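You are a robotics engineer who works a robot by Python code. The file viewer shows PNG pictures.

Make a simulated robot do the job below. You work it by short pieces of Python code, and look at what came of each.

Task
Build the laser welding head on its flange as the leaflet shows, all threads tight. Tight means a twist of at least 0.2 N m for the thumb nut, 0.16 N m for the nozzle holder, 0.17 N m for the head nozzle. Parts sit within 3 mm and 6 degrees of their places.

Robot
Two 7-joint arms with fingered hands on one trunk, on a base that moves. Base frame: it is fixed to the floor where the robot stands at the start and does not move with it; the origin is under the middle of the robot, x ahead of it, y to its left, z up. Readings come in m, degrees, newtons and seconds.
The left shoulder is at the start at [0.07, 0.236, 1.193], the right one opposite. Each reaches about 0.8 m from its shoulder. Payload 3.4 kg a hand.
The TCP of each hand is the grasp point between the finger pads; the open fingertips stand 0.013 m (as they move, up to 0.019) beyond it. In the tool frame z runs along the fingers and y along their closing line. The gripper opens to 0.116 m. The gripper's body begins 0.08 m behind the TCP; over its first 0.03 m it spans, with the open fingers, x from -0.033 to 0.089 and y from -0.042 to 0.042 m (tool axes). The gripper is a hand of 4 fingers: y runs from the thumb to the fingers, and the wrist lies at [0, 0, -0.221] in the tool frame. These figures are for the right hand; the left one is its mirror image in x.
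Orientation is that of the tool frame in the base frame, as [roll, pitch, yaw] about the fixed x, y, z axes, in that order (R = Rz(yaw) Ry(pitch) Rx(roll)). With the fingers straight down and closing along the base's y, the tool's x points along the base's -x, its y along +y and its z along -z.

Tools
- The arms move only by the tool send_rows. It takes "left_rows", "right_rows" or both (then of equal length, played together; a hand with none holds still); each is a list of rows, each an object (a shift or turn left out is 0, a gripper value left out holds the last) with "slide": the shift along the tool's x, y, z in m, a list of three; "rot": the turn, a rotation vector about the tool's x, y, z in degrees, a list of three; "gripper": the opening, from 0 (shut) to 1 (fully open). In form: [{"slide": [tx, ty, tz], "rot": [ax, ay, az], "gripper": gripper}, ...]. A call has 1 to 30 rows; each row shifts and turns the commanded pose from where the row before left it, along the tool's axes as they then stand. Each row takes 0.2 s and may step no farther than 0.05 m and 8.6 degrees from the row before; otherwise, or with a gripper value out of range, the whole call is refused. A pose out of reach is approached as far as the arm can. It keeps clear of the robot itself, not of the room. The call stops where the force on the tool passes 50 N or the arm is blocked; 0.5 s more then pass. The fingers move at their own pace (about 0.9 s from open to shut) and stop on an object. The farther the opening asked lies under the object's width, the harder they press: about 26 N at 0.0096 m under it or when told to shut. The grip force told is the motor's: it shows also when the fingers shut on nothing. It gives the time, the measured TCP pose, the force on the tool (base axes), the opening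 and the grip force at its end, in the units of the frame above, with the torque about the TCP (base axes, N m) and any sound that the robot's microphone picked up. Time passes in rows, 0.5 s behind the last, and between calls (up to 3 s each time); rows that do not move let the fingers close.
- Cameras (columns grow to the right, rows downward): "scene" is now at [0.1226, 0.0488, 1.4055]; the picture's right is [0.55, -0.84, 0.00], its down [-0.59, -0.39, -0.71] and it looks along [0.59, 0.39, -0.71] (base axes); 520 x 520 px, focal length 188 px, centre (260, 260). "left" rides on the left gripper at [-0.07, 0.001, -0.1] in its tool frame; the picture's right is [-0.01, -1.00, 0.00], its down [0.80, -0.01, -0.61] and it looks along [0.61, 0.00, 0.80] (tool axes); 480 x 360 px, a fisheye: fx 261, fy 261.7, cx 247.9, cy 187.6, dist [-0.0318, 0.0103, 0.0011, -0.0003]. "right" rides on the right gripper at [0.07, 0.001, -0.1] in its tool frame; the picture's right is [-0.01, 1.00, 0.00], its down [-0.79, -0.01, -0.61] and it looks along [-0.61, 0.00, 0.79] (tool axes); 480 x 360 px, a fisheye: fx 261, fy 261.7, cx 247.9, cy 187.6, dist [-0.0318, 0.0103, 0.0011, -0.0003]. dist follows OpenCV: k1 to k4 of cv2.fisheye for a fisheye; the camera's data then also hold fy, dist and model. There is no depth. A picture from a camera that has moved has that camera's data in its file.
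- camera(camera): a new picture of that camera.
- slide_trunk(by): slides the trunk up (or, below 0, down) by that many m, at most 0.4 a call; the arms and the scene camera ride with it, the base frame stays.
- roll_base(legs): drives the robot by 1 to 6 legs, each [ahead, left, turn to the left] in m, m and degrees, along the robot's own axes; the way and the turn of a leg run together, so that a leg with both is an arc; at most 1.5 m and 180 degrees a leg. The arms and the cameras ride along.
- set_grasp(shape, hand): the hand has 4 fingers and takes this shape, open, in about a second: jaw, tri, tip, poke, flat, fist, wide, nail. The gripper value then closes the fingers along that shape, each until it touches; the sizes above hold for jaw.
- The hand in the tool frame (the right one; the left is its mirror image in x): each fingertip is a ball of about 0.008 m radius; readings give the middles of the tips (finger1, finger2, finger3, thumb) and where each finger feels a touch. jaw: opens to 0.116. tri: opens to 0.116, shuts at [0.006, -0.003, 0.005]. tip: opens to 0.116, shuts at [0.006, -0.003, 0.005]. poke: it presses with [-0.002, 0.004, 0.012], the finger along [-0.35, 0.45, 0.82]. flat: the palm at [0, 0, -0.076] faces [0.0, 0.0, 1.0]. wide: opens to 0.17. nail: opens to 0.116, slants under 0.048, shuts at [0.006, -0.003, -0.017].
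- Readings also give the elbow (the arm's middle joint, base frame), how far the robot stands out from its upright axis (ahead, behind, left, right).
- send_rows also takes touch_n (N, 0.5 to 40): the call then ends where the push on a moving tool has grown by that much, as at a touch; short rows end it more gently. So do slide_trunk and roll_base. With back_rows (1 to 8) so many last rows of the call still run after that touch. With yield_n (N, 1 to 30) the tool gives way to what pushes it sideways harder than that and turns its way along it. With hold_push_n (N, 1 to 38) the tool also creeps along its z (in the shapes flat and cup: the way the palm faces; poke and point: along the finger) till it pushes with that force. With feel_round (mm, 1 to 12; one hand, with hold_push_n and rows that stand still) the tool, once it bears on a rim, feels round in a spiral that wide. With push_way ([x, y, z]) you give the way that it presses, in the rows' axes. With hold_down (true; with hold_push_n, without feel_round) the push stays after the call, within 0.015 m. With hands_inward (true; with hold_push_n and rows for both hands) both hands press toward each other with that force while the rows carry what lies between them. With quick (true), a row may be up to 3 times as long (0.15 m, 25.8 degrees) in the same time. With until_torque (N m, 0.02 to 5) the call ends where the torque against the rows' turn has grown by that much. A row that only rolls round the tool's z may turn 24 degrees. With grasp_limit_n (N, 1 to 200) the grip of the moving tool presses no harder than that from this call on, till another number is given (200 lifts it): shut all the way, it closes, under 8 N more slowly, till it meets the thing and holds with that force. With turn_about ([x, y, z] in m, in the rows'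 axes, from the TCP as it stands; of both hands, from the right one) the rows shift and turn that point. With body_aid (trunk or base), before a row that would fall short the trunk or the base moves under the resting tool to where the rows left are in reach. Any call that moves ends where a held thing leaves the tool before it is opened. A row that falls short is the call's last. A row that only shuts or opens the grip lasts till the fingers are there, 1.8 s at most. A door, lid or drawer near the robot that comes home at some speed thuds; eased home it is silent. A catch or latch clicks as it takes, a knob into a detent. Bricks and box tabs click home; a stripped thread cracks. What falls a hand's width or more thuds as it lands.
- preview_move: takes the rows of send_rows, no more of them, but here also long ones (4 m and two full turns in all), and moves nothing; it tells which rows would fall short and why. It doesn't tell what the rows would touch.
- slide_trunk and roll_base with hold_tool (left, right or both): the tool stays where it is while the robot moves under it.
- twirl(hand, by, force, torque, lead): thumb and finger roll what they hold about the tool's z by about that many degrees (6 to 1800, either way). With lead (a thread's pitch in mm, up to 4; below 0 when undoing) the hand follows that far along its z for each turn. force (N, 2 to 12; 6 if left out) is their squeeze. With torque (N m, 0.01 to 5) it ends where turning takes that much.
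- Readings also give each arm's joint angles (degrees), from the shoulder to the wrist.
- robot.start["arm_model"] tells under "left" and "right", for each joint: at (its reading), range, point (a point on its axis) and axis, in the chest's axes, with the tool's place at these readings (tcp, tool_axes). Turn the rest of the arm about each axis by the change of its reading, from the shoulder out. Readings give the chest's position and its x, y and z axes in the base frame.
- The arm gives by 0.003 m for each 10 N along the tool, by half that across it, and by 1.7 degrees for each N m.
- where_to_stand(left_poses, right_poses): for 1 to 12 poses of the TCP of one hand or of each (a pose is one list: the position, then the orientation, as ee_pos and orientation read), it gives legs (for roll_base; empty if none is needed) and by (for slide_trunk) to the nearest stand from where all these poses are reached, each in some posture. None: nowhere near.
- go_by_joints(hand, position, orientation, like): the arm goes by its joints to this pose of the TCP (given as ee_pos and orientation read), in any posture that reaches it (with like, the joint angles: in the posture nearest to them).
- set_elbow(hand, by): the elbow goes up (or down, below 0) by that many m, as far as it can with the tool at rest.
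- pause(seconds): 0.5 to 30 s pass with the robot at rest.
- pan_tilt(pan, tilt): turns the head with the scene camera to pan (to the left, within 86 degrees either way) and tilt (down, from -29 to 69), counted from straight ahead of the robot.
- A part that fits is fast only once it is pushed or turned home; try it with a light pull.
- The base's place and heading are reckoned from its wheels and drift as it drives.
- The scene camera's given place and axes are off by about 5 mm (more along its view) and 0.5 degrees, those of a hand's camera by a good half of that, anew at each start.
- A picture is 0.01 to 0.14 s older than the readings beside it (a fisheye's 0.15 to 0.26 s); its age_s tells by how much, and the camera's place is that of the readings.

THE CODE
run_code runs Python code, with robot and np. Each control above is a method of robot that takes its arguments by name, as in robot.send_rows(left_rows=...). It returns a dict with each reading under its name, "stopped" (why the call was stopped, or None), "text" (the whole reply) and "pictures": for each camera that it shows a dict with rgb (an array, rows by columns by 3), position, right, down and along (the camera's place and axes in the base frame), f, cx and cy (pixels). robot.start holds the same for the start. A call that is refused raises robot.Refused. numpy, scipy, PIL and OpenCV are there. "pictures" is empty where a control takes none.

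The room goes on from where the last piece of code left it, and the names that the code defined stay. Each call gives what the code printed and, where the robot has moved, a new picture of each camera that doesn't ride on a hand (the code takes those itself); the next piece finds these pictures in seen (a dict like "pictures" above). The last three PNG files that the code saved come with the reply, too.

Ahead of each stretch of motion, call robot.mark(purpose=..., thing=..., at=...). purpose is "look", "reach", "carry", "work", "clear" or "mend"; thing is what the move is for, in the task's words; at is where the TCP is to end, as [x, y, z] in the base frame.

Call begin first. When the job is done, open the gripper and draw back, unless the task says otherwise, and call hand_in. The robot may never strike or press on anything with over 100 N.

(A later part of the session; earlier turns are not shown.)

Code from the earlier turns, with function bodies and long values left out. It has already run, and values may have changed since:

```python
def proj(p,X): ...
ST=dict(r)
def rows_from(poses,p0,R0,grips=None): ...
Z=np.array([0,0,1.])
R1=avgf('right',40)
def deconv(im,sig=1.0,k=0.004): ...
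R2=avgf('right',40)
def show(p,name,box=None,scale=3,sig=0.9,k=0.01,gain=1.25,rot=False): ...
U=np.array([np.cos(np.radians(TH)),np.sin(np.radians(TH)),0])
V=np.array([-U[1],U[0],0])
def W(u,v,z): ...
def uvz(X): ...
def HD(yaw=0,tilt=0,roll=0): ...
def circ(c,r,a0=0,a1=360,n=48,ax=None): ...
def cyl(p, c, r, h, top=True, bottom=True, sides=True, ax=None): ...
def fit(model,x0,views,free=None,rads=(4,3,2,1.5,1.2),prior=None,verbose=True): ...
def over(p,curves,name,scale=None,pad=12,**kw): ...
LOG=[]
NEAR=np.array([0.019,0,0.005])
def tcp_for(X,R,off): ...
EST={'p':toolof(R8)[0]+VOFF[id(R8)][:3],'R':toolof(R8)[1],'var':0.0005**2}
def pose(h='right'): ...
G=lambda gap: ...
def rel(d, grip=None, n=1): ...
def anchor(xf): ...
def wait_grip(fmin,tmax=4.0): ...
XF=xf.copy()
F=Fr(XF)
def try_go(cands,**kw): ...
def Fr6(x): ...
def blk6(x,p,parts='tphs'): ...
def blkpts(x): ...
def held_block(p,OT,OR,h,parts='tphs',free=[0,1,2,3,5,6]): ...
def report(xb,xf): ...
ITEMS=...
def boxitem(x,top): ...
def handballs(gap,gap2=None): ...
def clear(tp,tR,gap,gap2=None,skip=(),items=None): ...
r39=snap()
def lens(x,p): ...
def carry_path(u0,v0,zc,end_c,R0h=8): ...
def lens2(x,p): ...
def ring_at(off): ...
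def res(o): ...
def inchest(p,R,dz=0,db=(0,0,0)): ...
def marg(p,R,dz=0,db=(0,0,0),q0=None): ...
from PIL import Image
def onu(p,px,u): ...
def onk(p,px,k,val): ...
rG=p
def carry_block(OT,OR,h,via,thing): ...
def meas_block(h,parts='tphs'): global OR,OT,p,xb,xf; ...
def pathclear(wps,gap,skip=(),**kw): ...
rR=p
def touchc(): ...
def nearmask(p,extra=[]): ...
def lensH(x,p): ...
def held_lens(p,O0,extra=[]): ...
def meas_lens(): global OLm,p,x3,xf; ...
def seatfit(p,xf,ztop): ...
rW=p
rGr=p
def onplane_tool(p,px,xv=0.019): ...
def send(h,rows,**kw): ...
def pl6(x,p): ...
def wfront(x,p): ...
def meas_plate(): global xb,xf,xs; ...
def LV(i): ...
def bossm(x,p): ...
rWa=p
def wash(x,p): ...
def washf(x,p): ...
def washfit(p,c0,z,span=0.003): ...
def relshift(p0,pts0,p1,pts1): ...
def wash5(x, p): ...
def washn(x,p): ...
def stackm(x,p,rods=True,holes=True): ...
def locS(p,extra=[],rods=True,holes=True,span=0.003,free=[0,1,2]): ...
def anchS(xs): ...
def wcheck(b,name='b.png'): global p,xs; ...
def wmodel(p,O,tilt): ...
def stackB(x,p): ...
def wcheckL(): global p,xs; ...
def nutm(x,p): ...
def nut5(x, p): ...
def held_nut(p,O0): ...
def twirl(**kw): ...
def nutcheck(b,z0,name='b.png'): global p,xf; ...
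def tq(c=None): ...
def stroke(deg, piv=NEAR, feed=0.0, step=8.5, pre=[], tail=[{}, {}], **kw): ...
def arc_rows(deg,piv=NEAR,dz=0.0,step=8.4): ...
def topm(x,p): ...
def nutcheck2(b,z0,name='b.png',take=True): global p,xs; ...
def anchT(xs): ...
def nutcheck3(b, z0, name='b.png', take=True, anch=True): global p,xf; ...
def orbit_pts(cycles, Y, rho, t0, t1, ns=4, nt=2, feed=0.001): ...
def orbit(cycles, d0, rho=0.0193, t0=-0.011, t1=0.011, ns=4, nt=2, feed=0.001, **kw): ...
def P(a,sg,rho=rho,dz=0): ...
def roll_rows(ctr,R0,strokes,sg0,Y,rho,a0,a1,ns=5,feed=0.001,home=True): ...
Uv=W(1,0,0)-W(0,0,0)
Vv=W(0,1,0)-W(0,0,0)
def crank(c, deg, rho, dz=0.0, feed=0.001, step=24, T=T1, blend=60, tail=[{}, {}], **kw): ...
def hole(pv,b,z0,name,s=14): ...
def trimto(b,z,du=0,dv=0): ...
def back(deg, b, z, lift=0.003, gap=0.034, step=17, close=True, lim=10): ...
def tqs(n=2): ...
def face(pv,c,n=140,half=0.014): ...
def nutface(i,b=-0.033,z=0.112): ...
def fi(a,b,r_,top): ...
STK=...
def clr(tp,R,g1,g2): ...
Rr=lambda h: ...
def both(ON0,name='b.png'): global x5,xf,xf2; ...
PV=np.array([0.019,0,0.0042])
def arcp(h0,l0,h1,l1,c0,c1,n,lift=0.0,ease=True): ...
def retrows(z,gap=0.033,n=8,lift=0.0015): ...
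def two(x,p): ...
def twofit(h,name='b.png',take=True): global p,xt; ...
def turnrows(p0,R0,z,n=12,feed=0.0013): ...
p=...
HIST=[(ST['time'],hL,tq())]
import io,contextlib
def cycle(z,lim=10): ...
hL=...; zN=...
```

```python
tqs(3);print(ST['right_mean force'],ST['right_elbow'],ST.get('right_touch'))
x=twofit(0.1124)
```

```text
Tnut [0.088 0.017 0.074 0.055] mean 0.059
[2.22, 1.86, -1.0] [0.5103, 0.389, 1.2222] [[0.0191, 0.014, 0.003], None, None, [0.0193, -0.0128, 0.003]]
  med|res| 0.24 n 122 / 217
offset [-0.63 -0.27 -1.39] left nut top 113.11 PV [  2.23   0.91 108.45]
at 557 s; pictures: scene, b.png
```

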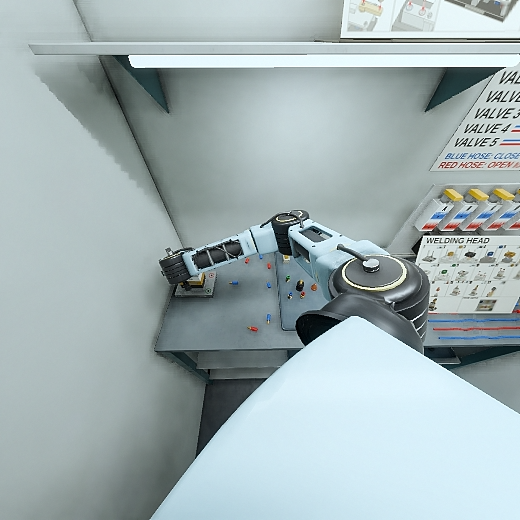

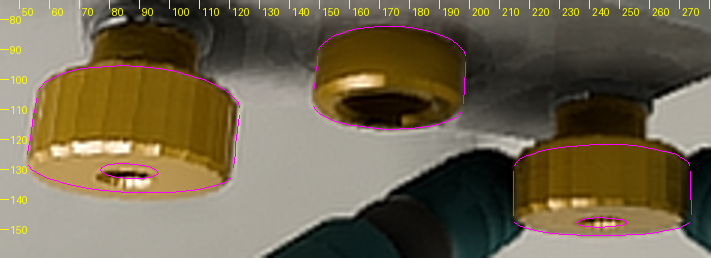

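```python
anchor(np.array([*x[:2],XF[2]-0.0006,XF[3]]))
zN=0.1077
r=cycle(zN,lim=15)
tqs(1);x=twofit(0.1124)
```

```text
anchor shift mm [0.63 0.27 0.6 ]
t 564.2 stop stopped in row 26 (right hand): the force on the tool changed by as much as was asked; the commanded pose now lies on the row's line, as far along as the tool got False F [-5.3 -5.1 -0.9] T -0.06 gf 14.7 touch [[0.0167, 0.0078, 0.0046], None, None, [0.0168, -0.0116, 0.0046]] J [67.5, 45.6, -90.4, 99.0, 23.1, -59.9, -9.0]
Tnut [-0.06  -0.076] mean -0.068
  med|res| 0.23 n 130 / 217
offset [ 0.67  0.87 -0.06] left nut top 113.25 PV [ -7.67  -5.29 108.48]
at 565 s; pictures: scene, b.png
```

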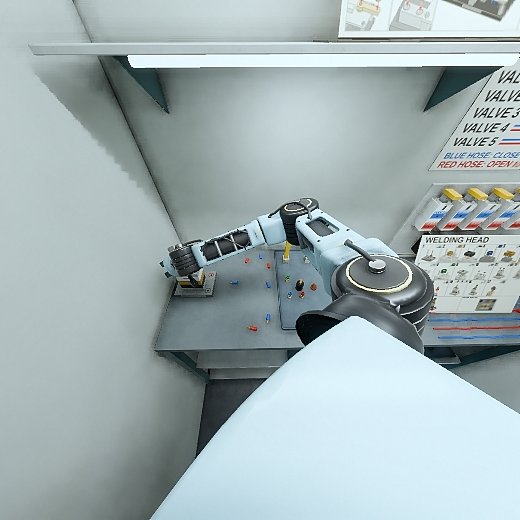

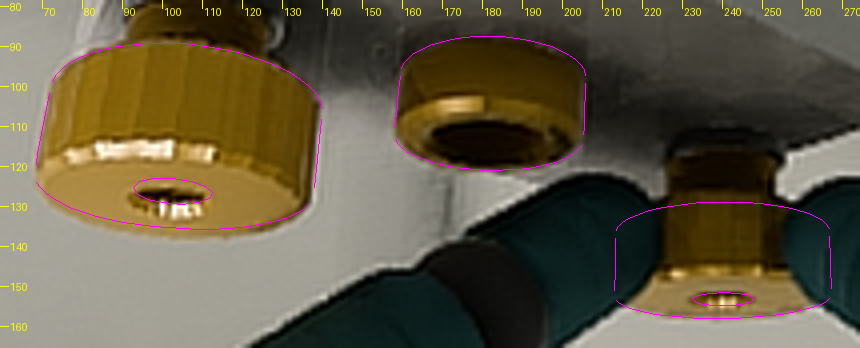

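```python
anchor(np.array([*x[:3],XF[3]]))
HA,LA=120,28
for h in (120,90,60):
    R=HD(h,28);print(h,clear(F(0,0.033,0.108)-R@PV,R,0.032,items=STK))
p0,R0=pose();ps,g=retrows(0.108,n=7,lift=0.003);rows=[{'gripper':G(0.033)}]+rows_from(ps,p0,R0,g)[1:]
print(min([clear(a,b,0.033,items=STK)[0] for a,b in ps],key=lambda t:t[1]))
robot.mark(purpose='work',thing='second thumb nut',at=ps[-1][0].tolist())
r=send('right',rows+[{},{}],quick=True)
x=twofit(0.1124);show(p,'a.png',scale=2)
```

```text
anchor shift mm [-0.67 -0.87  0.06]
120 [('plate', np.float64(6.1)), ('wallL', np.float64(7.5))]
90 [('plate', np.float64(6.1)), ('wallL', np.float64(16.8))]
60 [('plate', np.float64(6.1)), ('wallL', np.float64(7.5))]
('boss', np.float64(0.1))
t=568.7 stop=None F=[-0.1, 0.0, -0.9] T=[0.01, 0.01, -0.02] gap=0.034 gf=0.1 J=[75.8, 36.7, -88.0, 59.3, 106.4, -60.4, -145.1] elb=[0.61 0.26 1.27]
   n 10 tcp [0.6666 0.6223 1.0116] inn [ 2.3  2.9 -1.1] hd [120.32  28.01  -0.22] tips [[19.6, 23.3, 5.1], [-18.4, 24.6, 4.2], [-18.8, -24.2, 4.1], [18.3, -24.5, 4.9]]
   left_mean force : [0.38, -0.03, -0.06]
   right_mean force : [0.15, 0.14, 0.0]
  med|res| 0.31 n 157 / 217
offset [-0.97 -2.21  1.12] left nut top 111.95 PV [  1.21   2.46 106.8 ]
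at 569 s; pictures: scene, b.png, a.png
```

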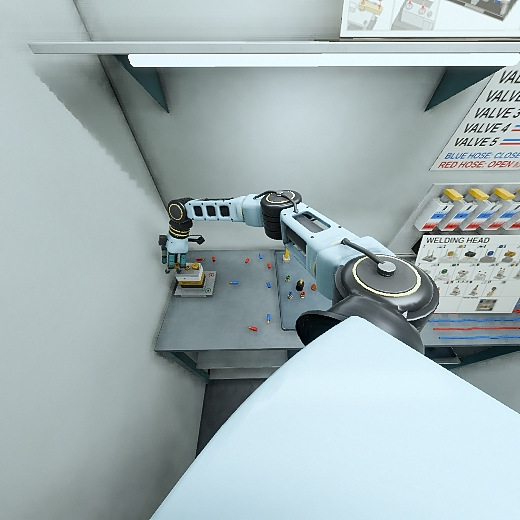

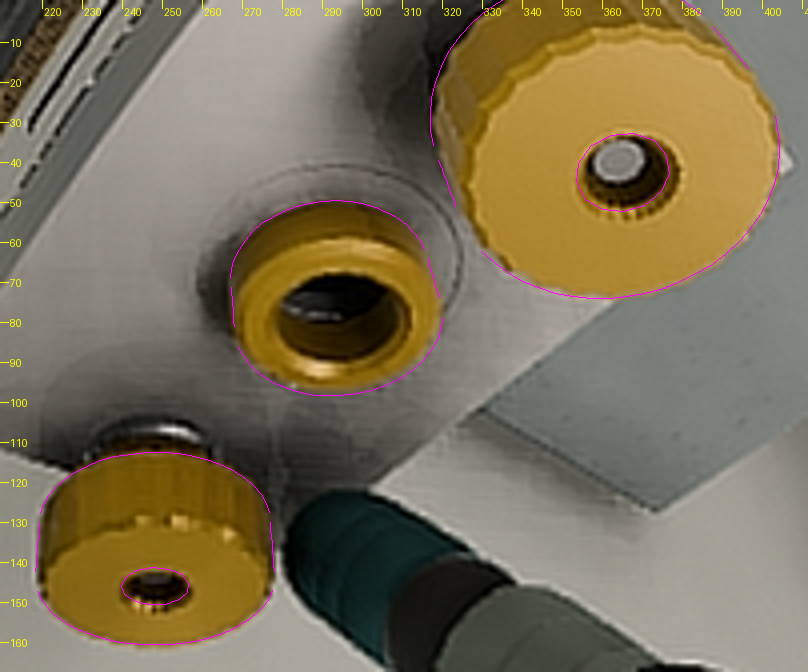

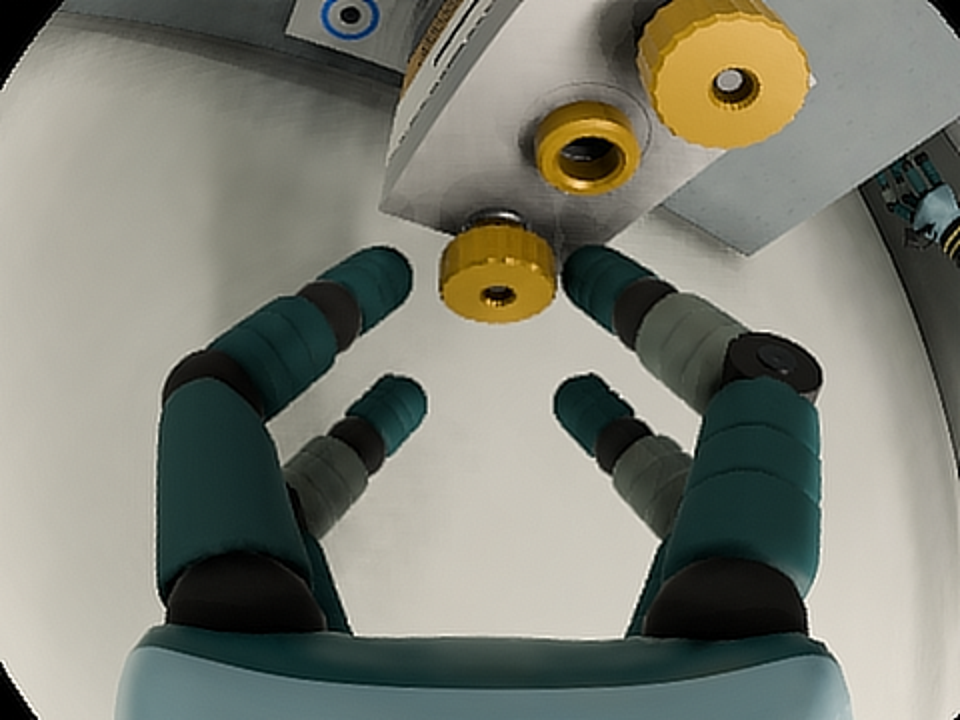

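```python
anchor(np.array([*x[:3],XF[3]]))
p0,R0=pose();d=F(0,0.033,0.1075)-(p0+R0@PV)
r=send('right',rel(d)+[{},{'gripper':0.0},{},{}],grasp_limit_n=26)
wait_grip(24,2)
x=twofit(0.112)
```

```text
anchor shift mm [ 0.97  2.21 -1.12]
t=570.9 stop=None F=[0.7, -0.6, 0.3] T=[-0.01, 0.03, 0.01] gap=0.0146 gf=9.8 J=[75.9, 37.5, -88.1, 60.5, 106.2, -60.2, -144.4] elb=[0.61 0.25 1.27]
   n 5 tcp [0.6665 0.622  1.0112] inn [ 1.8 -0.5 -0.6] hd [120.26  27.99  -0.23] tips [[19.1, 21.0, 3.6], [-18.6, 8.0, 4.9], [-18.6, -6.3, 4.9], [19.1, -20.0, 4.7]]
   left_mean force : [-0.09, 0.07, 0.13]
   right_mean force : [-0.06, -0.06, -0.01]
  grip 25.5 gap 0.0147 t 0.5 tips [[19.3, 18.2, 4.2], [-19.4, 5.8, 2.9], [-19.3, -3.9, 3.7], [18.5, -16.2, 3.5]] touch [[0.018, 0.0142, 0.0041], None, None, [0.0189, -0.0123, 0.0038]] F [0.6, 1.1, -0.4]
  med|res| 0.26 n 136 / 217
offset [-0.75 -0.69  0.79] left nut top 111.83 PV [  0.86   0.65 106.68]
at 571 s; pictures: scene, b.png
```

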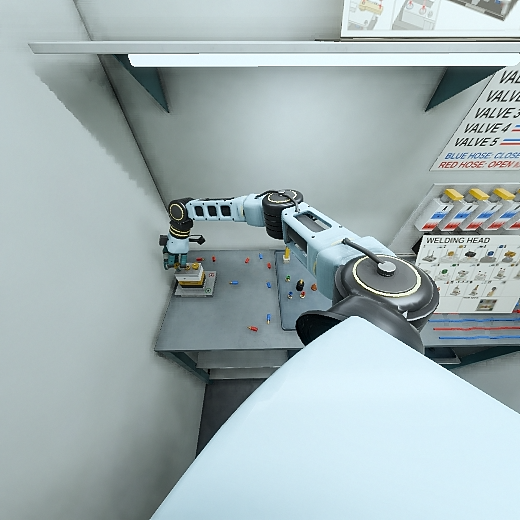

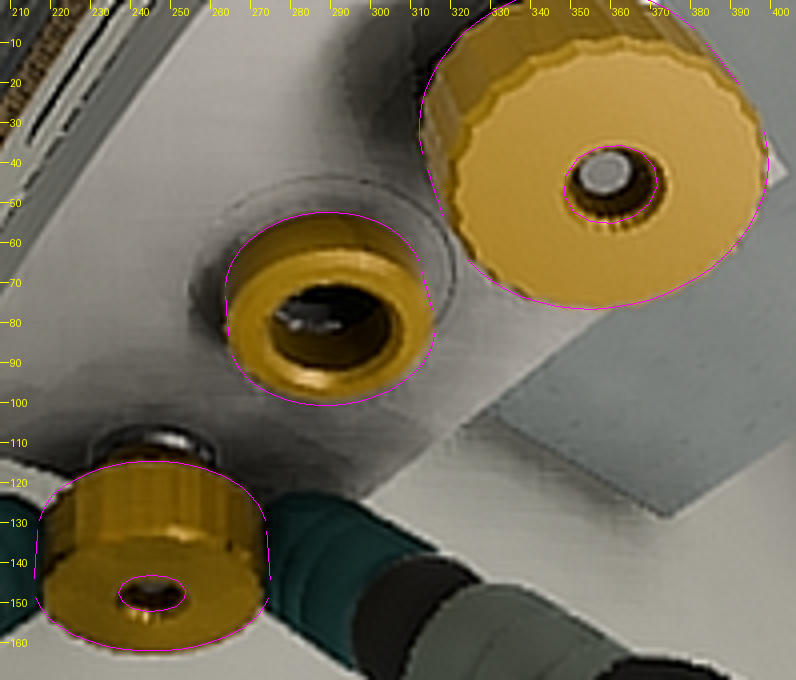

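```python
PV2=np.array([0.019,0,0.0038])
r=stroke(45,piv=PV2,feed=0.001,step=3,until_torque=0.30,tail=[])
tqs(2);x=twofit(0.112)
```

```text
t=575.3 turned 44.8 stop=None [] F=[ 0.5 -2.9  1.2] T=[-0.05, 0.03, 0.26] Tnut=0.242 gf=26.0 J=[83.7, 42.7, -102.3, 81.0, 78.4, -45.9, -71.1] inn=[ 1.5 -1.4 -0.9]
   tips [[19.3, 18.2, 4.2], [-19.4, 5.8, 2.9], [-19.3, -3.9, 3.7], [17.7, -17.1, 3.3]] touch [[0.0183, 0.0125, 0.0041], None, None, [0.0195, -0.0123, 0.0028]] {}
Tnut [0.242 0.23  0.217] mean 0.23
  med|res| 0.34 n 124 / 217
offset [-0.4   0.97  0.21] left nut top 112.81 PV [  0.65  -1.   107.13]
at 576 s; pictures: scene, b.png
```

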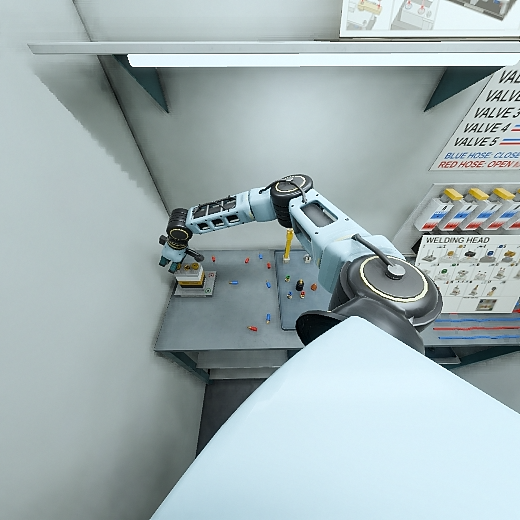

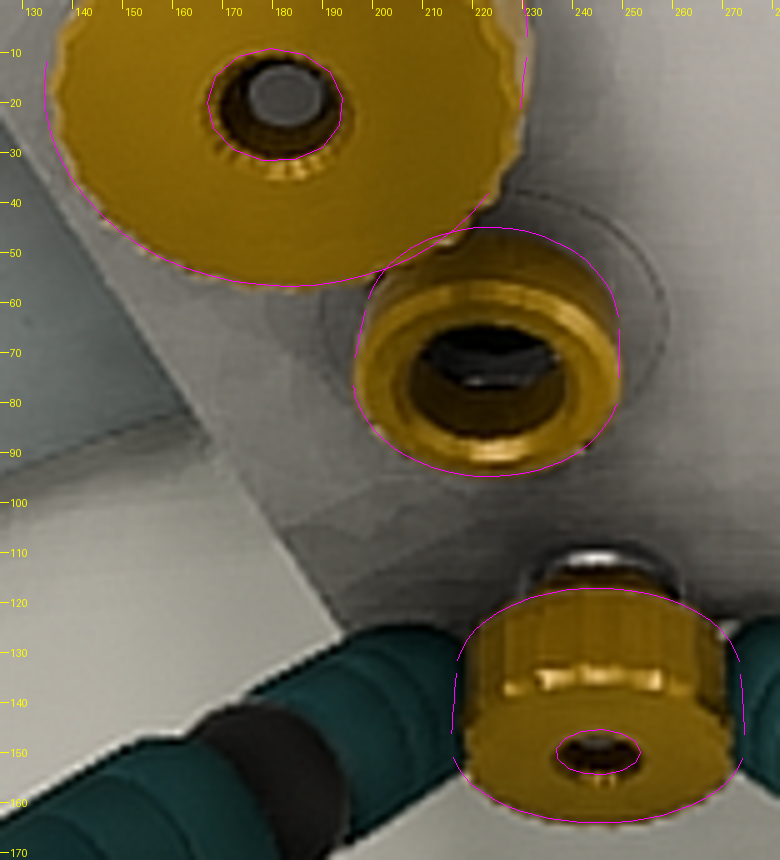

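```python
d=Vv*0.0013+Uv*0.0002
pre=rel(d);EST['p']=EST['p']+d
r=stroke(15,piv=PV2,feed=0.001,step=2.5,pre=pre,tail=[],touch_n=12)
tqs(2)
```

```text
t=578.4 turned 14.8 stop=None [] F=[-2.  -3.7  0.4] T=[-0.04, 0.0, 0.27] Tnut=0.269 gf=26.1 J=[84.2, 40.7, -103.0, 82.3, 68.8, -50.4, -48.5] inn=[ 1.8 -1.1 -1.2]
   tips [[19.3, 18.2, 4.2], [-19.4, 5.8, 2.9], [-19.3, -3.9, 3.7], [17.7, -17.1, 3.3]] touch [[0.0173, 0.0135, 0.0039], None, None, [0.019, -0.0116, 0.0031]] {}
Tnut [0.269 0.262 0.265] mean 0.265
at 579 s; pictures: scene
```

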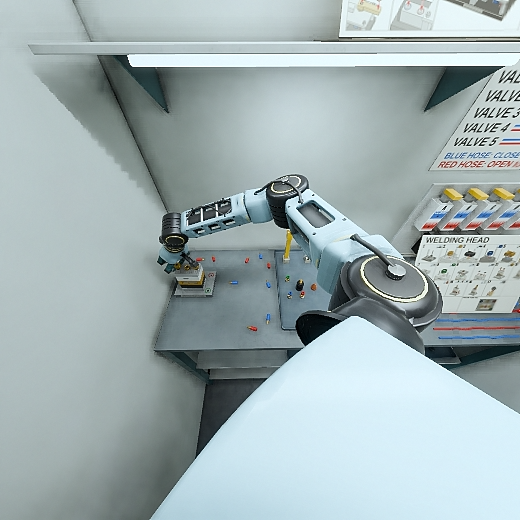

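```python
print(type(R1),type(R2), getattr(R1,'shape',None), getattr(R1,'size',None))
for nm,Rx_ in (('a.png',R1),('b.png',R2)):
    im=Rx_ if isinstance(Rx_,Image.Image) else (Image.fromarray(np.clip(Rx_,0,255).astype(np.uint8)) if isinstance(Rx_,np.ndarray) else None)
    if im is None: print(Rx_.keys())
    else: im.save(nm);print(im.size)
```

```text
<class 'dict'> <class 'dict'> None None
dict_keys(['position', 'right', 'down', 'along', 'f', 'cx', 'cy', 'fy', 'dist', 'model', 'age_s', 'rgb', 'f32'])
dict_keys(['position', 'right', 'down', 'along', 'f', 'cx', 'cy', 'fy', 'dist', 'model', 'age_s', 'rgb', 'f32'])
at 579 s; pictures: none, as the robot has not moved
```

```python
show(R1,'a.png',scale=3.2);show(R2,'b.png',scale=3.2)
print([ (k,round(v['position'][0],3),round(v['position'][1],3),round(v['position'][2],3)) for k,v in dict(r39=r39,rR=rR,rW=rW,rG=rG,rWa=rWa,rGr=rGr).items()])
```

```text
[('r39', np.float64(0.608), np.float64(0.242), np.float64(1.005)), ('rR', np.float64(0.654), np.float64(0.112), np.float64(1.006)), ('rW', np.float64(0.604), np.float64(0.119), np.float64(1.014)), ('rG', np.float64(0.503), np.float64(0.258), np.float64(1.021)), ('rWa', np.float64(0.492), np.float64(0.147), np.float64(0.974)), ('rGr', np.float64(0.682), np.float64(0.021), np.float64(1.004))]
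at 579 s; pictures: a.png, b.png
```

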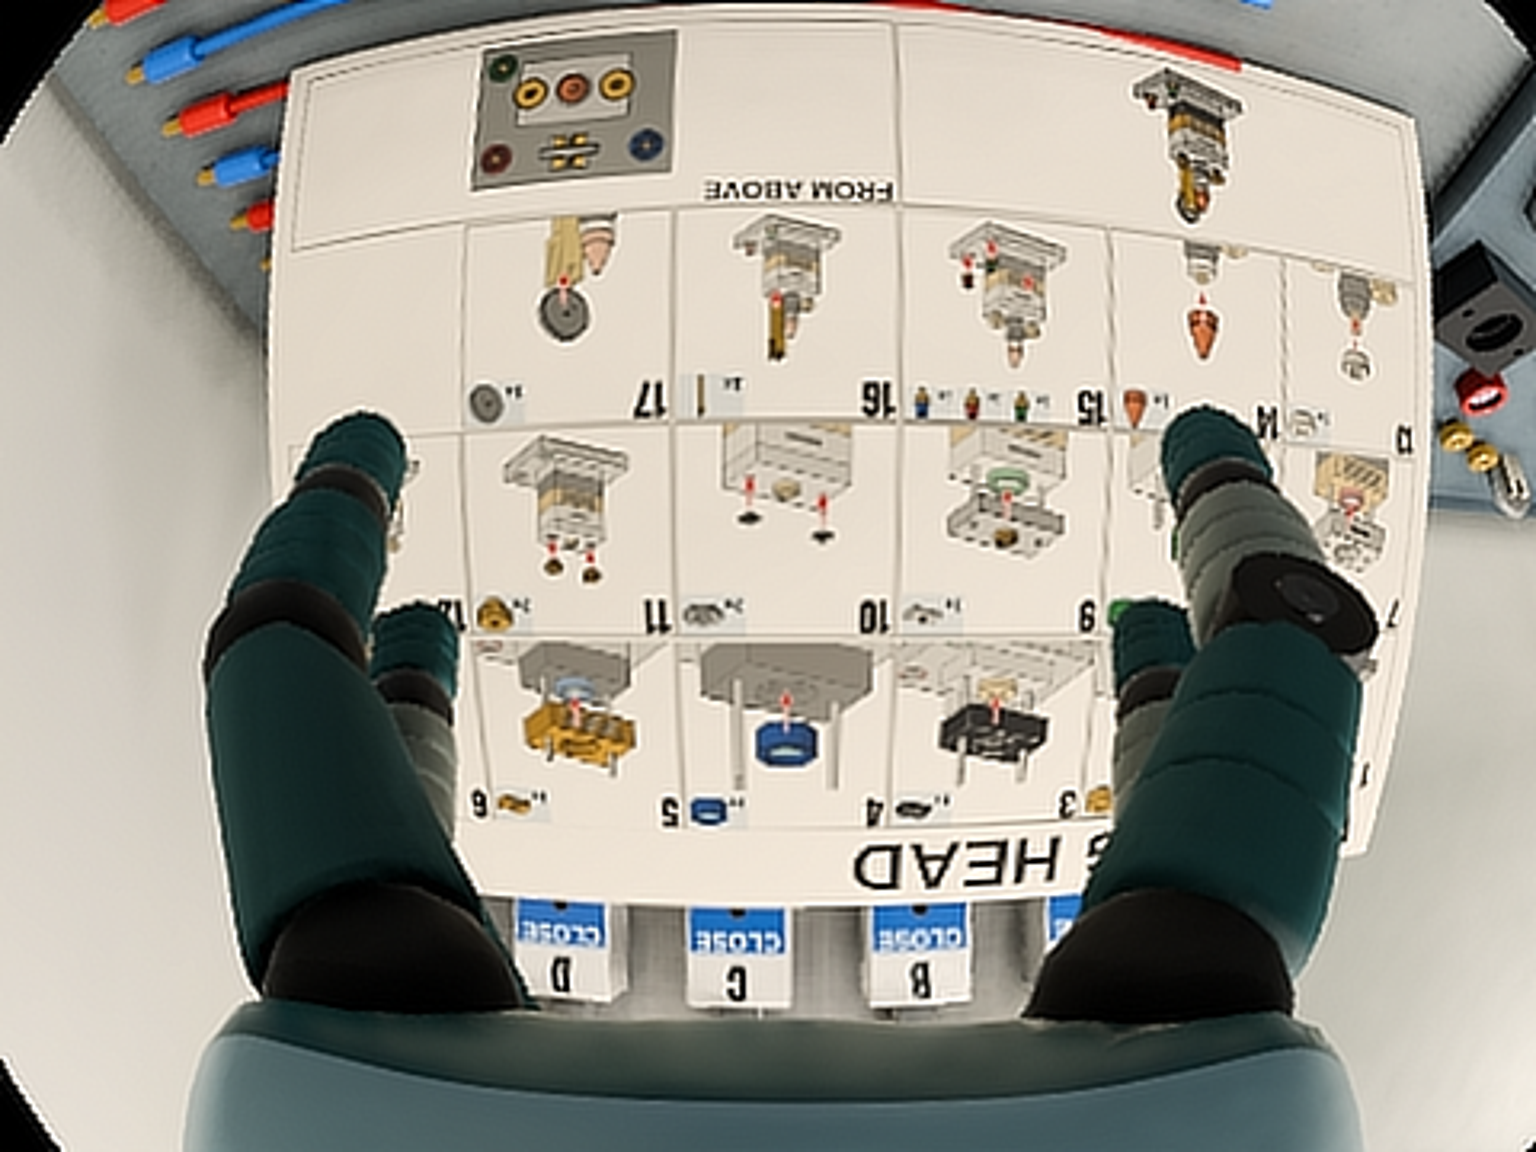

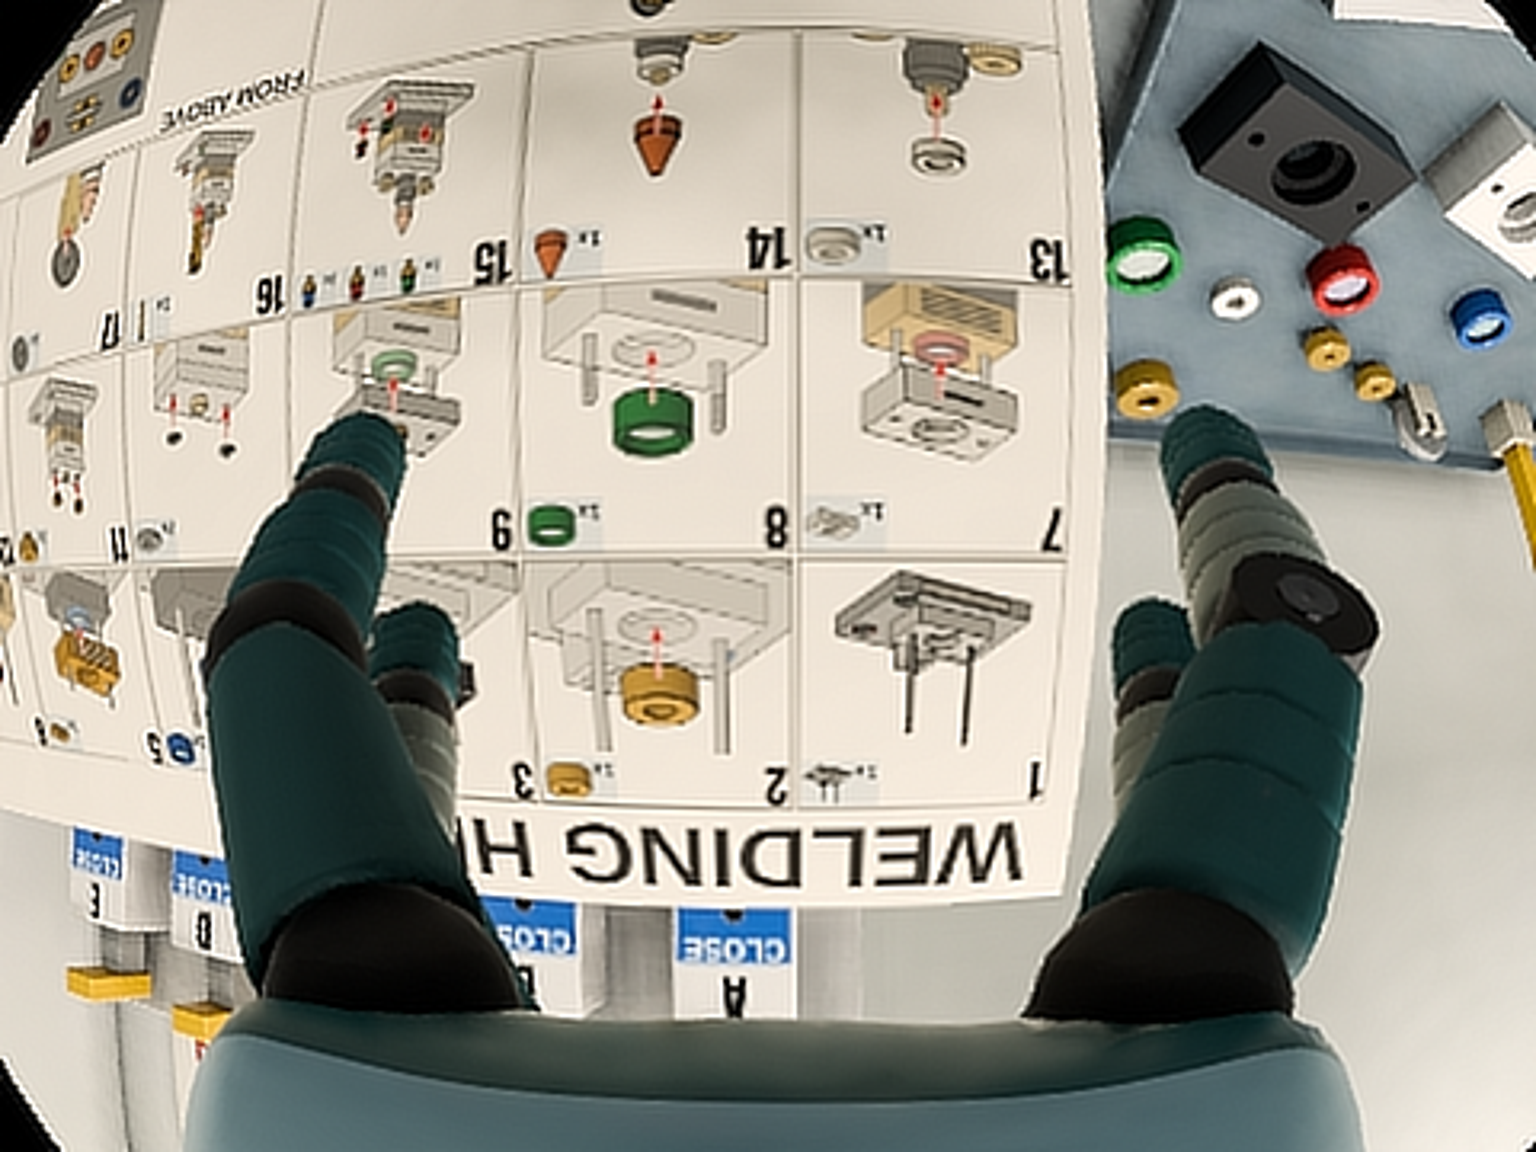

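```python
def crop(pv,X,half=34,s=6,up=True):
    c=proj(pv,np.array([X]))[0]
    if not(0<c[0]<480 and 0<c[1]<360): return None
    d=np.clip(deconv(pv['f32'],0.9,0.01)*1.4,0,255).astype(np.uint8)
    d=(255*(d/255.)**0.7).astype(np.uint8)
    im=Image.fromarray(d).crop((int(c[0])-half,int(c[1])-half,int(c[0])+half,int(c[1])+half)).resize((2*half*s,2*half*s),Image.BICUBIC)
    return im
cand=[]
X=W(0.668,0.143,0.885)
for i in range(len(LOG)):
    try: pv=LV(i)
    except Exception as e: continue
    c=proj(pv,np.array([X]))[0];dist=np.linalg.norm(pv['position']-X)
    if 20<c[0]<460 and 20<c[1]<330 and dist<0.24: cand.append((round(dist,3),i,c.round()))
print(sorted(cand,key=lambda t:t[0])[:20])
vs=[LV(i) for _,i,_ in sorted(cand,key=lambda t:t[0])[:9]]
S=Image.new('RGB',(440*3,440*3))
for k,pv in enumerate(vs):
    im=crop(pv,X,half=55,s=4)
    if im:S.paste(im,(440*(k%3),440*(k//3)))
S.save('a.png')
```

```text
[(np.float64(0.122), 35, array([430., 112.])), (np.float64(0.147), 32, array([400.,  89.])), (np.float64(0.147), 33, array([400.,  89.])), (np.float64(0.147), 34, array([400.,  89.])), (np.float64(0.161), 43, array([ 37., 169.])), (np.float64(0.161), 44, array([ 37., 169.])), (np.float64(0.181), 42, array([ 76., 113.])), (np.float64(0.218), 75, array([161., 269.])), (np.float64(0.218), 80, array([161., 269.])), (np.float64(0.219), 76, array([162., 270.])), (np.float64(0.219), 77, array([162., 270.])), (np.float64(0.219), 79, array([162., 269.])), (np.float64(0.223), 78, array([162., 253.])), (np.float64(0.225), 81, array([164., 249.])), (np.float64(0.225), 82, array([164., 249.])), (np.float64(0.225), 83, array([164., 249.])), (np.float64(0.228), 54, array([238., 316.])), (np.float64(0.228), 74, array([166., 248.]))]
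at 579 s; pictures: a.png
```

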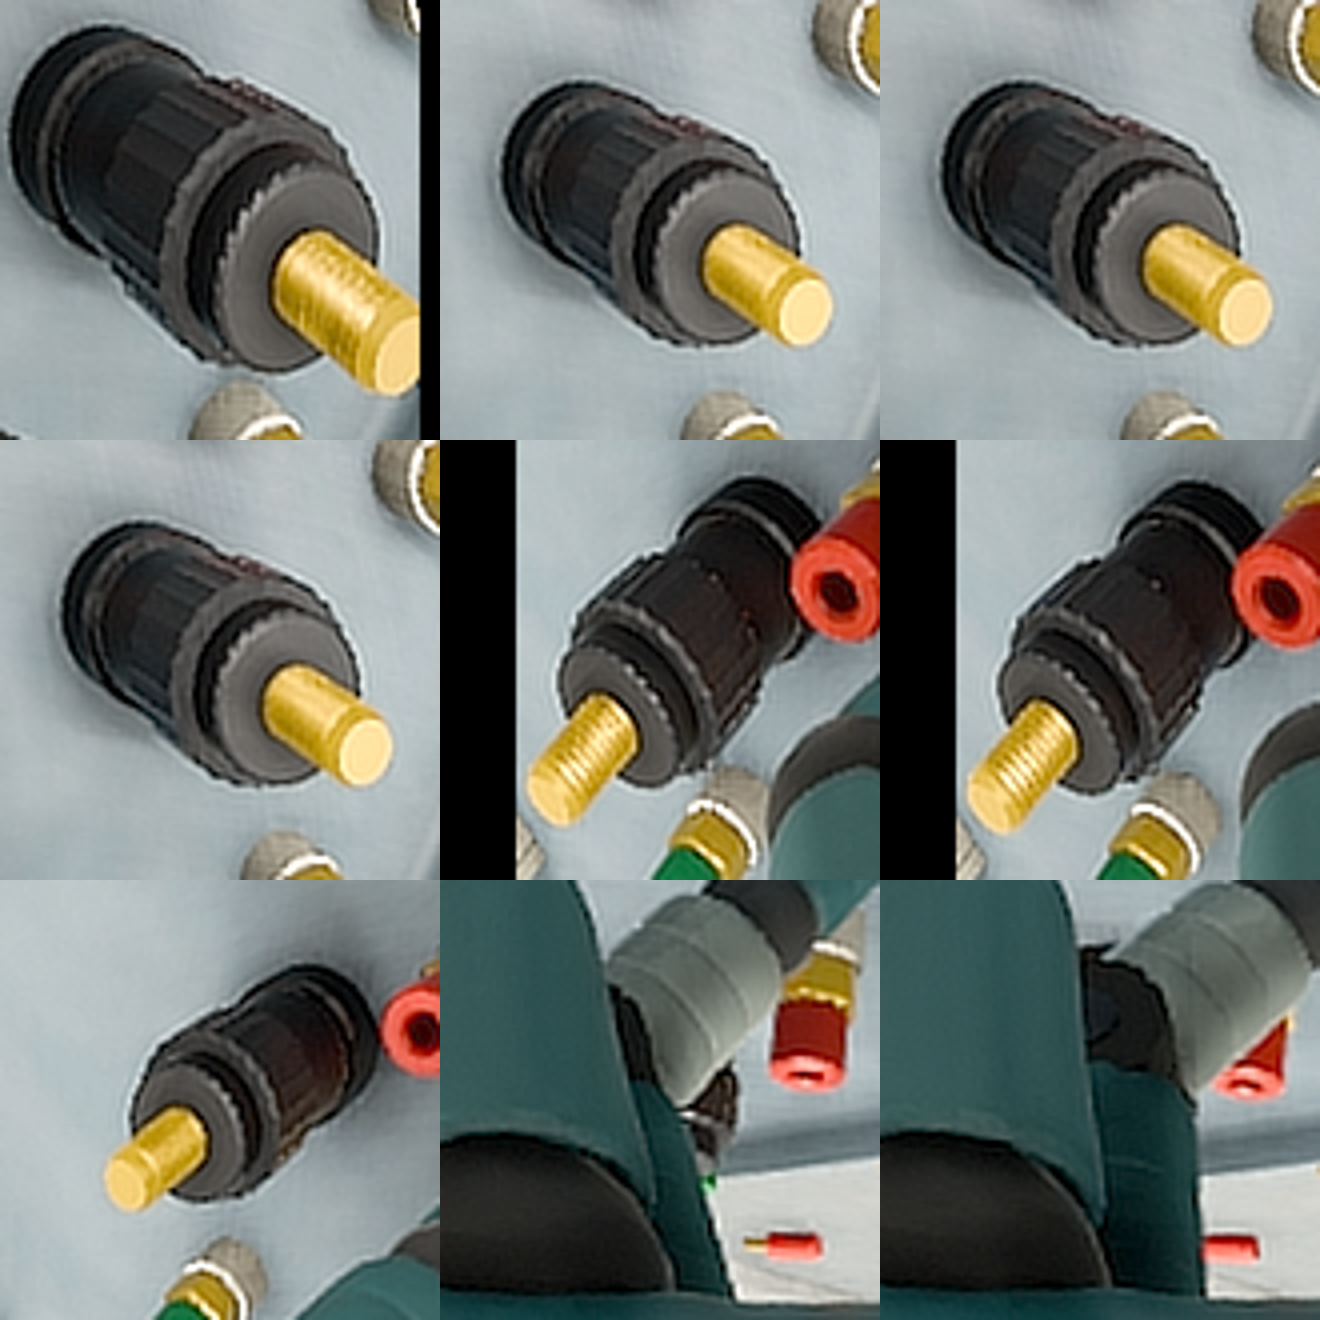

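```python
for i in (35,43):
    pv=LV(i);c=proj(pv,np.array([X]))[0]
    d=np.clip(pv['f32']/255.,0,1)**0.55*255
    q=dict(pv);q['f32']=d.astype(np.float32);q['rgb']=d.astype(np.uint8)
    def ring(z,r_): return circ(W(0.668,0.143,0.8553+z),r_,n=40)
    over(q,[ring(0,0.013),ring(0.007,0.013),ring(0.019,0.014),ring(0.035,0.014),ring(0.042,0.0105),ring(0.042,0.004),ring(0.0577,0.004)],'a.png' if i==35 else 'b.png',pad=8)
```

```text
at 579 s; pictures: a.png, b.png
```

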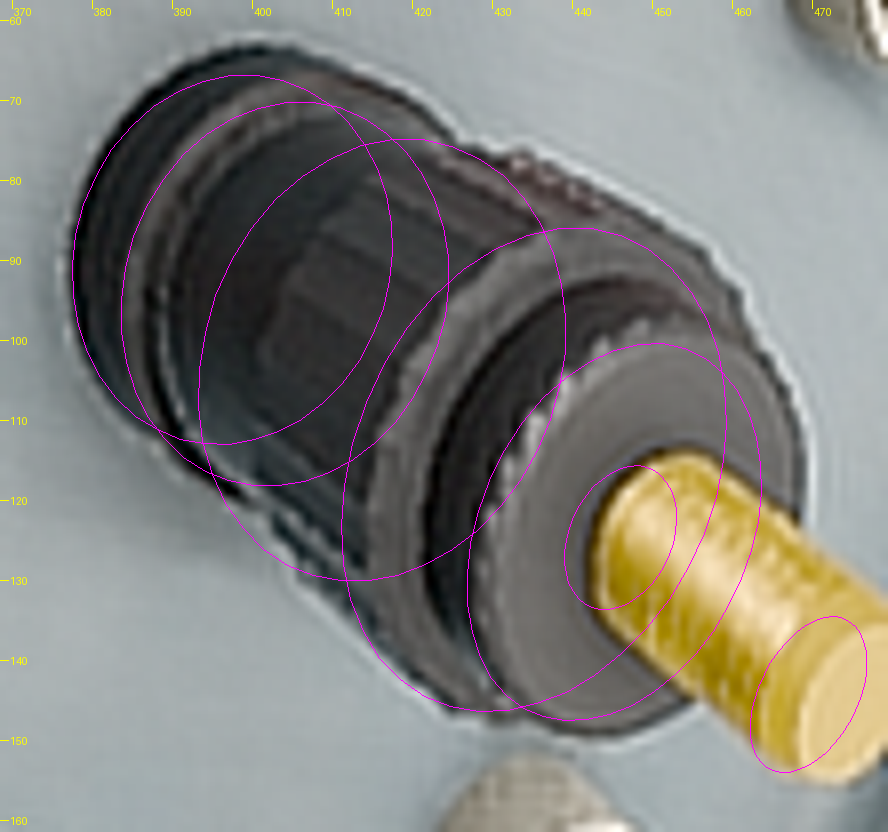

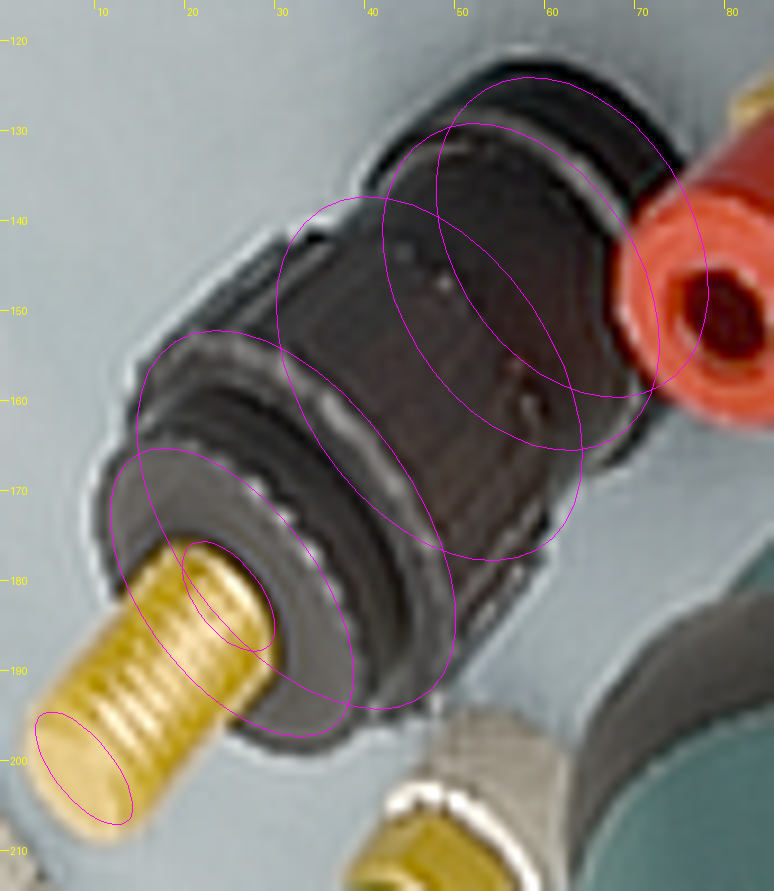

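```python
def gam(pv,g=0.55):
    q=dict(pv);d=np.clip(pv['f32']/255.,0,1)**g*255;q['f32']=d.astype(np.float32);q['rgb']=d.astype(np.uint8)
    for k in list(q):
        if k.startswith('_') or k in('grad','gx','gy'): q.pop(k)
    return q
def sides(p,c,r,h,ax=None): return cyl(p,c,r,h,top=False,bottom=False,ax=ax)
def near(p,c,r,w=70,n=16,ax=None,opp=False):
    A_=np.array([U,V,Z]).T if ax is None else ax
    d=A_.T@(np.array(p['position'])-c);az=np.degrees(np.arctan2(d[1],d[0]))+(180 if opp else 0);return [circ(c,r,az-w,az+w,n,A_)]
def holdm(x,p,ax=None,c=None,parts='bgts'):
    rb,hb_,rg,g0,g1,rt,ht,rs,hs=x[3:12];zz=Z if ax is None else ax[:,2]
    c=W(*x[:3]) if c is None else c;o=[]
    if 'b' in parts:o+=near(p,c+zz*0.0004,rb,ax=ax)+sides(p,c+zz*(hb_-0.001),rb,hb_-0.002,ax)
    if 'g' in parts:o+=sides(p,c+zz*(g1-0.0015),rg,g1-g0-0.003,ax)+near(p,c+zz*(g1-0.0004),rg,60,ax=ax)
    if 't' in parts:o+=near(p,c+zz*(ht-0.0004),rt,80,ax=ax)+near(p,c+zz*(ht-0.0004),rt,80,ax=ax,opp=True)+near(p,c+zz*g1,rt,60,ax=ax)
    if 's' in parts:o+=sides(p,c+zz*(hs-0.002),rs,hs-ht-0.004,ax)+near(p,c+zz*ht,rs,70,10,ax=ax)+near(p,c+zz*(hs-0.001),rs,70,10,ax=ax,opp=True)
    return o
vs=[gam(LV(i)) for i in (35,32,43,42)]
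for v in vs: v.pop('mask',None)
x0=np.array([0.6685,0.1435,0.8553,0.014,0.0065,0.0147,0.023,0.037,0.0115,0.044,0.0049,0.0605])
xh=fit(holdm,x0,vs,free=[0,1,3,5,7,8,9,10,11],rads=(3,2.5,2,1.5,1.2));print(xh.round(4))
over(vs[0],holdm(xh,vs[0]),'a.png',pad=8);over(vs[2],holdm(xh,vs[2]),'b.png',pad=8)
```

```text
med|res| 0.22 n 390 / 592
[0.667  0.1429 0.8553 0.0146 0.0065 0.0147 0.023  0.0373 0.0113 0.044
 0.0048 0.0601]
at 579 s; pictures: a.png, b.png
```

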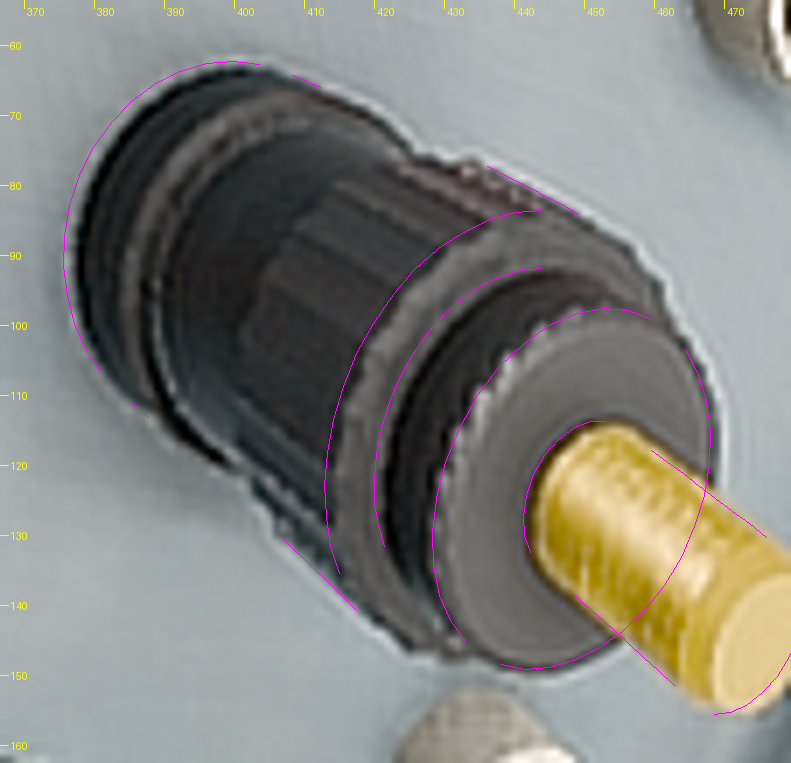

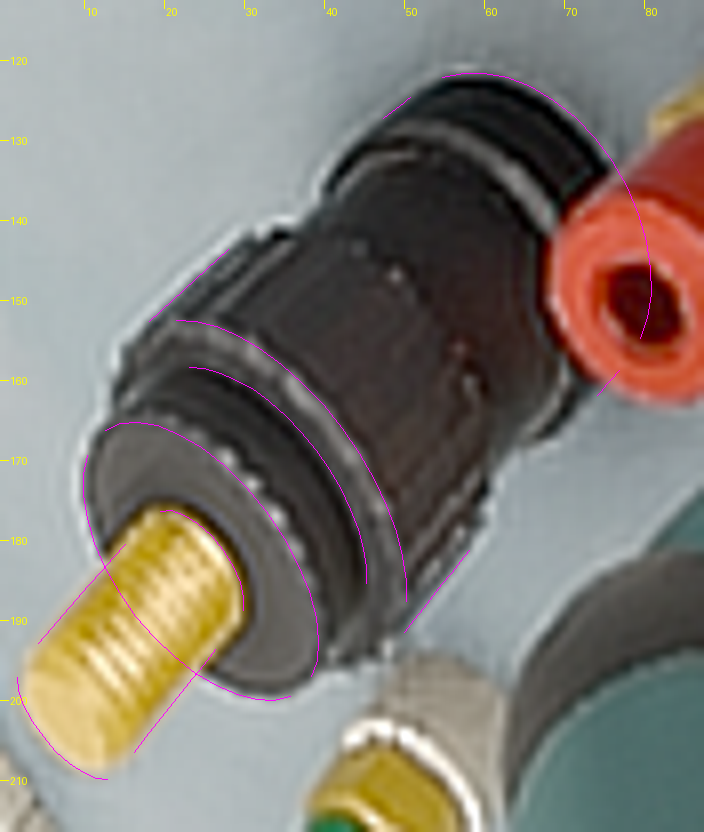

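```python
HX=np.array([0.667,0.143,0.8553])
ITEMS['holder']=[(0.667,0.143,0.0147,0.8926),(0.667,0.143,0.0115,0.8995),(0.667,0.143,0.005,0.916)]
ITEMS['nutL']=[fi(0,0.033,0.013,0.112)]
for hd in range(-90,151,15):
    R=HD(hd,4);tp=tcp_for(W(*HX)+Z*0.030,R,NEAR)
    print(hd,clear(tp,R,0.040,skip=('holder',))[0],clear(tp,R,0.029,0.0,skip=('holder',))[0],marg(tp,R,q0=[40,70,-75,80,80,-60,-hd-40]))
print('boss')
for hd in (153,120,90,45,0,-45,-90,-135,-157):
    R=HD(hd,4);tp=tcp_for(F(0,0,0.0932+0.030),R,NEAR)
    print(hd,clear(tp,R,0.037),marg(tp,R,q0=[65,35,-65,70,70,-90,-hd-15]))
```

```text
-90 ('fitR', np.float64(-5.2)) ('fitR', np.float64(-0.9)) (35, array([ 15., 102., -69., 109.,  81., -40.,  66.]))
-75 ('fitR', np.float64(-5.3)) ('fitR', np.float64(-1.1)) (35, array([ 15., 102., -68., 109.,  79., -39.,  52.]))
-60 ('fitR', np.float64(0.6)) ('fitR', np.float64(2.6)) (35, array([ 15., 102., -68., 109.,  78., -39.,  38.]))
-45 ('nozzle', np.float64(1.4)) ('fitR', np.float64(9.1)) (35, array([ 15., 102., -68., 109.,  77., -38.,  24.]))
-30 ('nozzle', np.float64(8.1)) ('fitG', np.float64(12.5)) (35, array([ 15., 102., -68., 109.,  77., -37.,   9.]))
-15 ('fitG', np.float64(8.9)) ('fitG', np.float64(17.3)) (35, array([ 15., 102., -68., 109.,  77., -36.,  -6.]))
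0 ('fitG', np.float64(-0.8)) ('fitG', np.float64(12.6)) (35, array([ 15., 102., -68., 109.,  77., -35., -21.]))
15 ('fitG', np.float64(-4.1)) ('fitG', np.float64(6.8)) (35, array([ 15., 102., -68., 109.,  78., -34., -37.]))
30 ('fitG', np.float64(2.4)) ('fitG', np.float64(3.8)) (35, array([ 15., 102., -68., 109.,  79., -34., -53.]))
45 ('fitB', np.float64(9.3)) ('fitG', np.float64(4.8)) (35, array([ 15., 102., -68., 109.,  81., -33., -69.]))
60 ('fitR', np.float64(8.0)) ('fitG', np.float64(4.5)) (35, array([ 15., 102., -68., 109.,  82., -33., -85.]))
75 ('fitR', np.float64(0.1)) ('fitR', np.float64(2.2)) (35, array([  15.,  102.,  -67.,  109.,   84.,  -33., -101.]))
90 ('fitR', np.float64(-5.5)) ('fitR', np.float64(-1.2)) (34, array([  14.,  102.,  -67.,  110.,   86.,  -33., -117.]))
105 ('fitR', np.float64(-5.0)) ('fitR', np.float64(-0.7)) (34, array([  14.,  102.,  -67.,  110.,   87.,  -34., -133.]))
120 ('fitR', np.float64(1.3)) ('fitR', np.float64(3.7)) (23, array([  13.,  102.,  -67.,  110.,   88.,  -34., -149.]))
135 ('fitR', np.float64(-2.8)) ('fitR', np.float64(5.8)) (7, array([  13.,  102.,  -66.,  110.,   89.,  -35., -165.]))
150 ('fitR', np.float64(-8.0)) ('fitR', np.float64(-1.9)) (-34, array([  11.,  102.,  -65.,  110.,   89.,  -36., -172.]))
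boss
153 [('nutL', np.float64(3.4)), ('nutR', np.float64(3.4))] (10, array([  79.,   30.,  -86.,   61.,   86.,  -82., -162.]))
120 [('nutL', np.float64(5.9)), ('nutR', np.float64(12.4))] (33, array([  77.,   30.,  -84.,   60.,   83.,  -82., -130.]))
90 [('nutL', np.float64(11.4)), ('boss', np.float64(19.5))] (34, array([  77.,   29.,  -82.,   60.,   80.,  -81., -100.]))
45 [('nutL', np.float64(6.0)), ('nutR', np.float64(7.6))] (33, array([ 77.,  30., -82.,  59.,  77., -82., -55.]))
0 [('nutR', np.float64(3.2)), ('nutL', np.float64(3.2))] (31, array([ 78.,  30., -84.,  60.,  77., -84., -10.]))
-45 [('nutR', np.float64(6.0)), ('nutL', np.float64(7.2))] (29, array([ 79.,  31., -87.,  61.,  79., -86.,  36.]))
-90 [('nutR', np.float64(11.4)), ('wallL', np.float64(11.5))] (28, array([ 79.,  31., -88.,  62.,  83., -87.,  81.]))
-135 [('nutR', np.float64(6.0)), ('nutL', np.float64(7.6))] (28, array([ 78.,  31., -85.,  62.,  84., -87., 126.]))
-157 [('nutR', np.float64(3.2)), ('nutL', np.float64(3.2))] (24, array([ 76.,  31., -81.,  62.,  82., -88., 148.]))
at 579 s; pictures: none, as the robot has not moved
```

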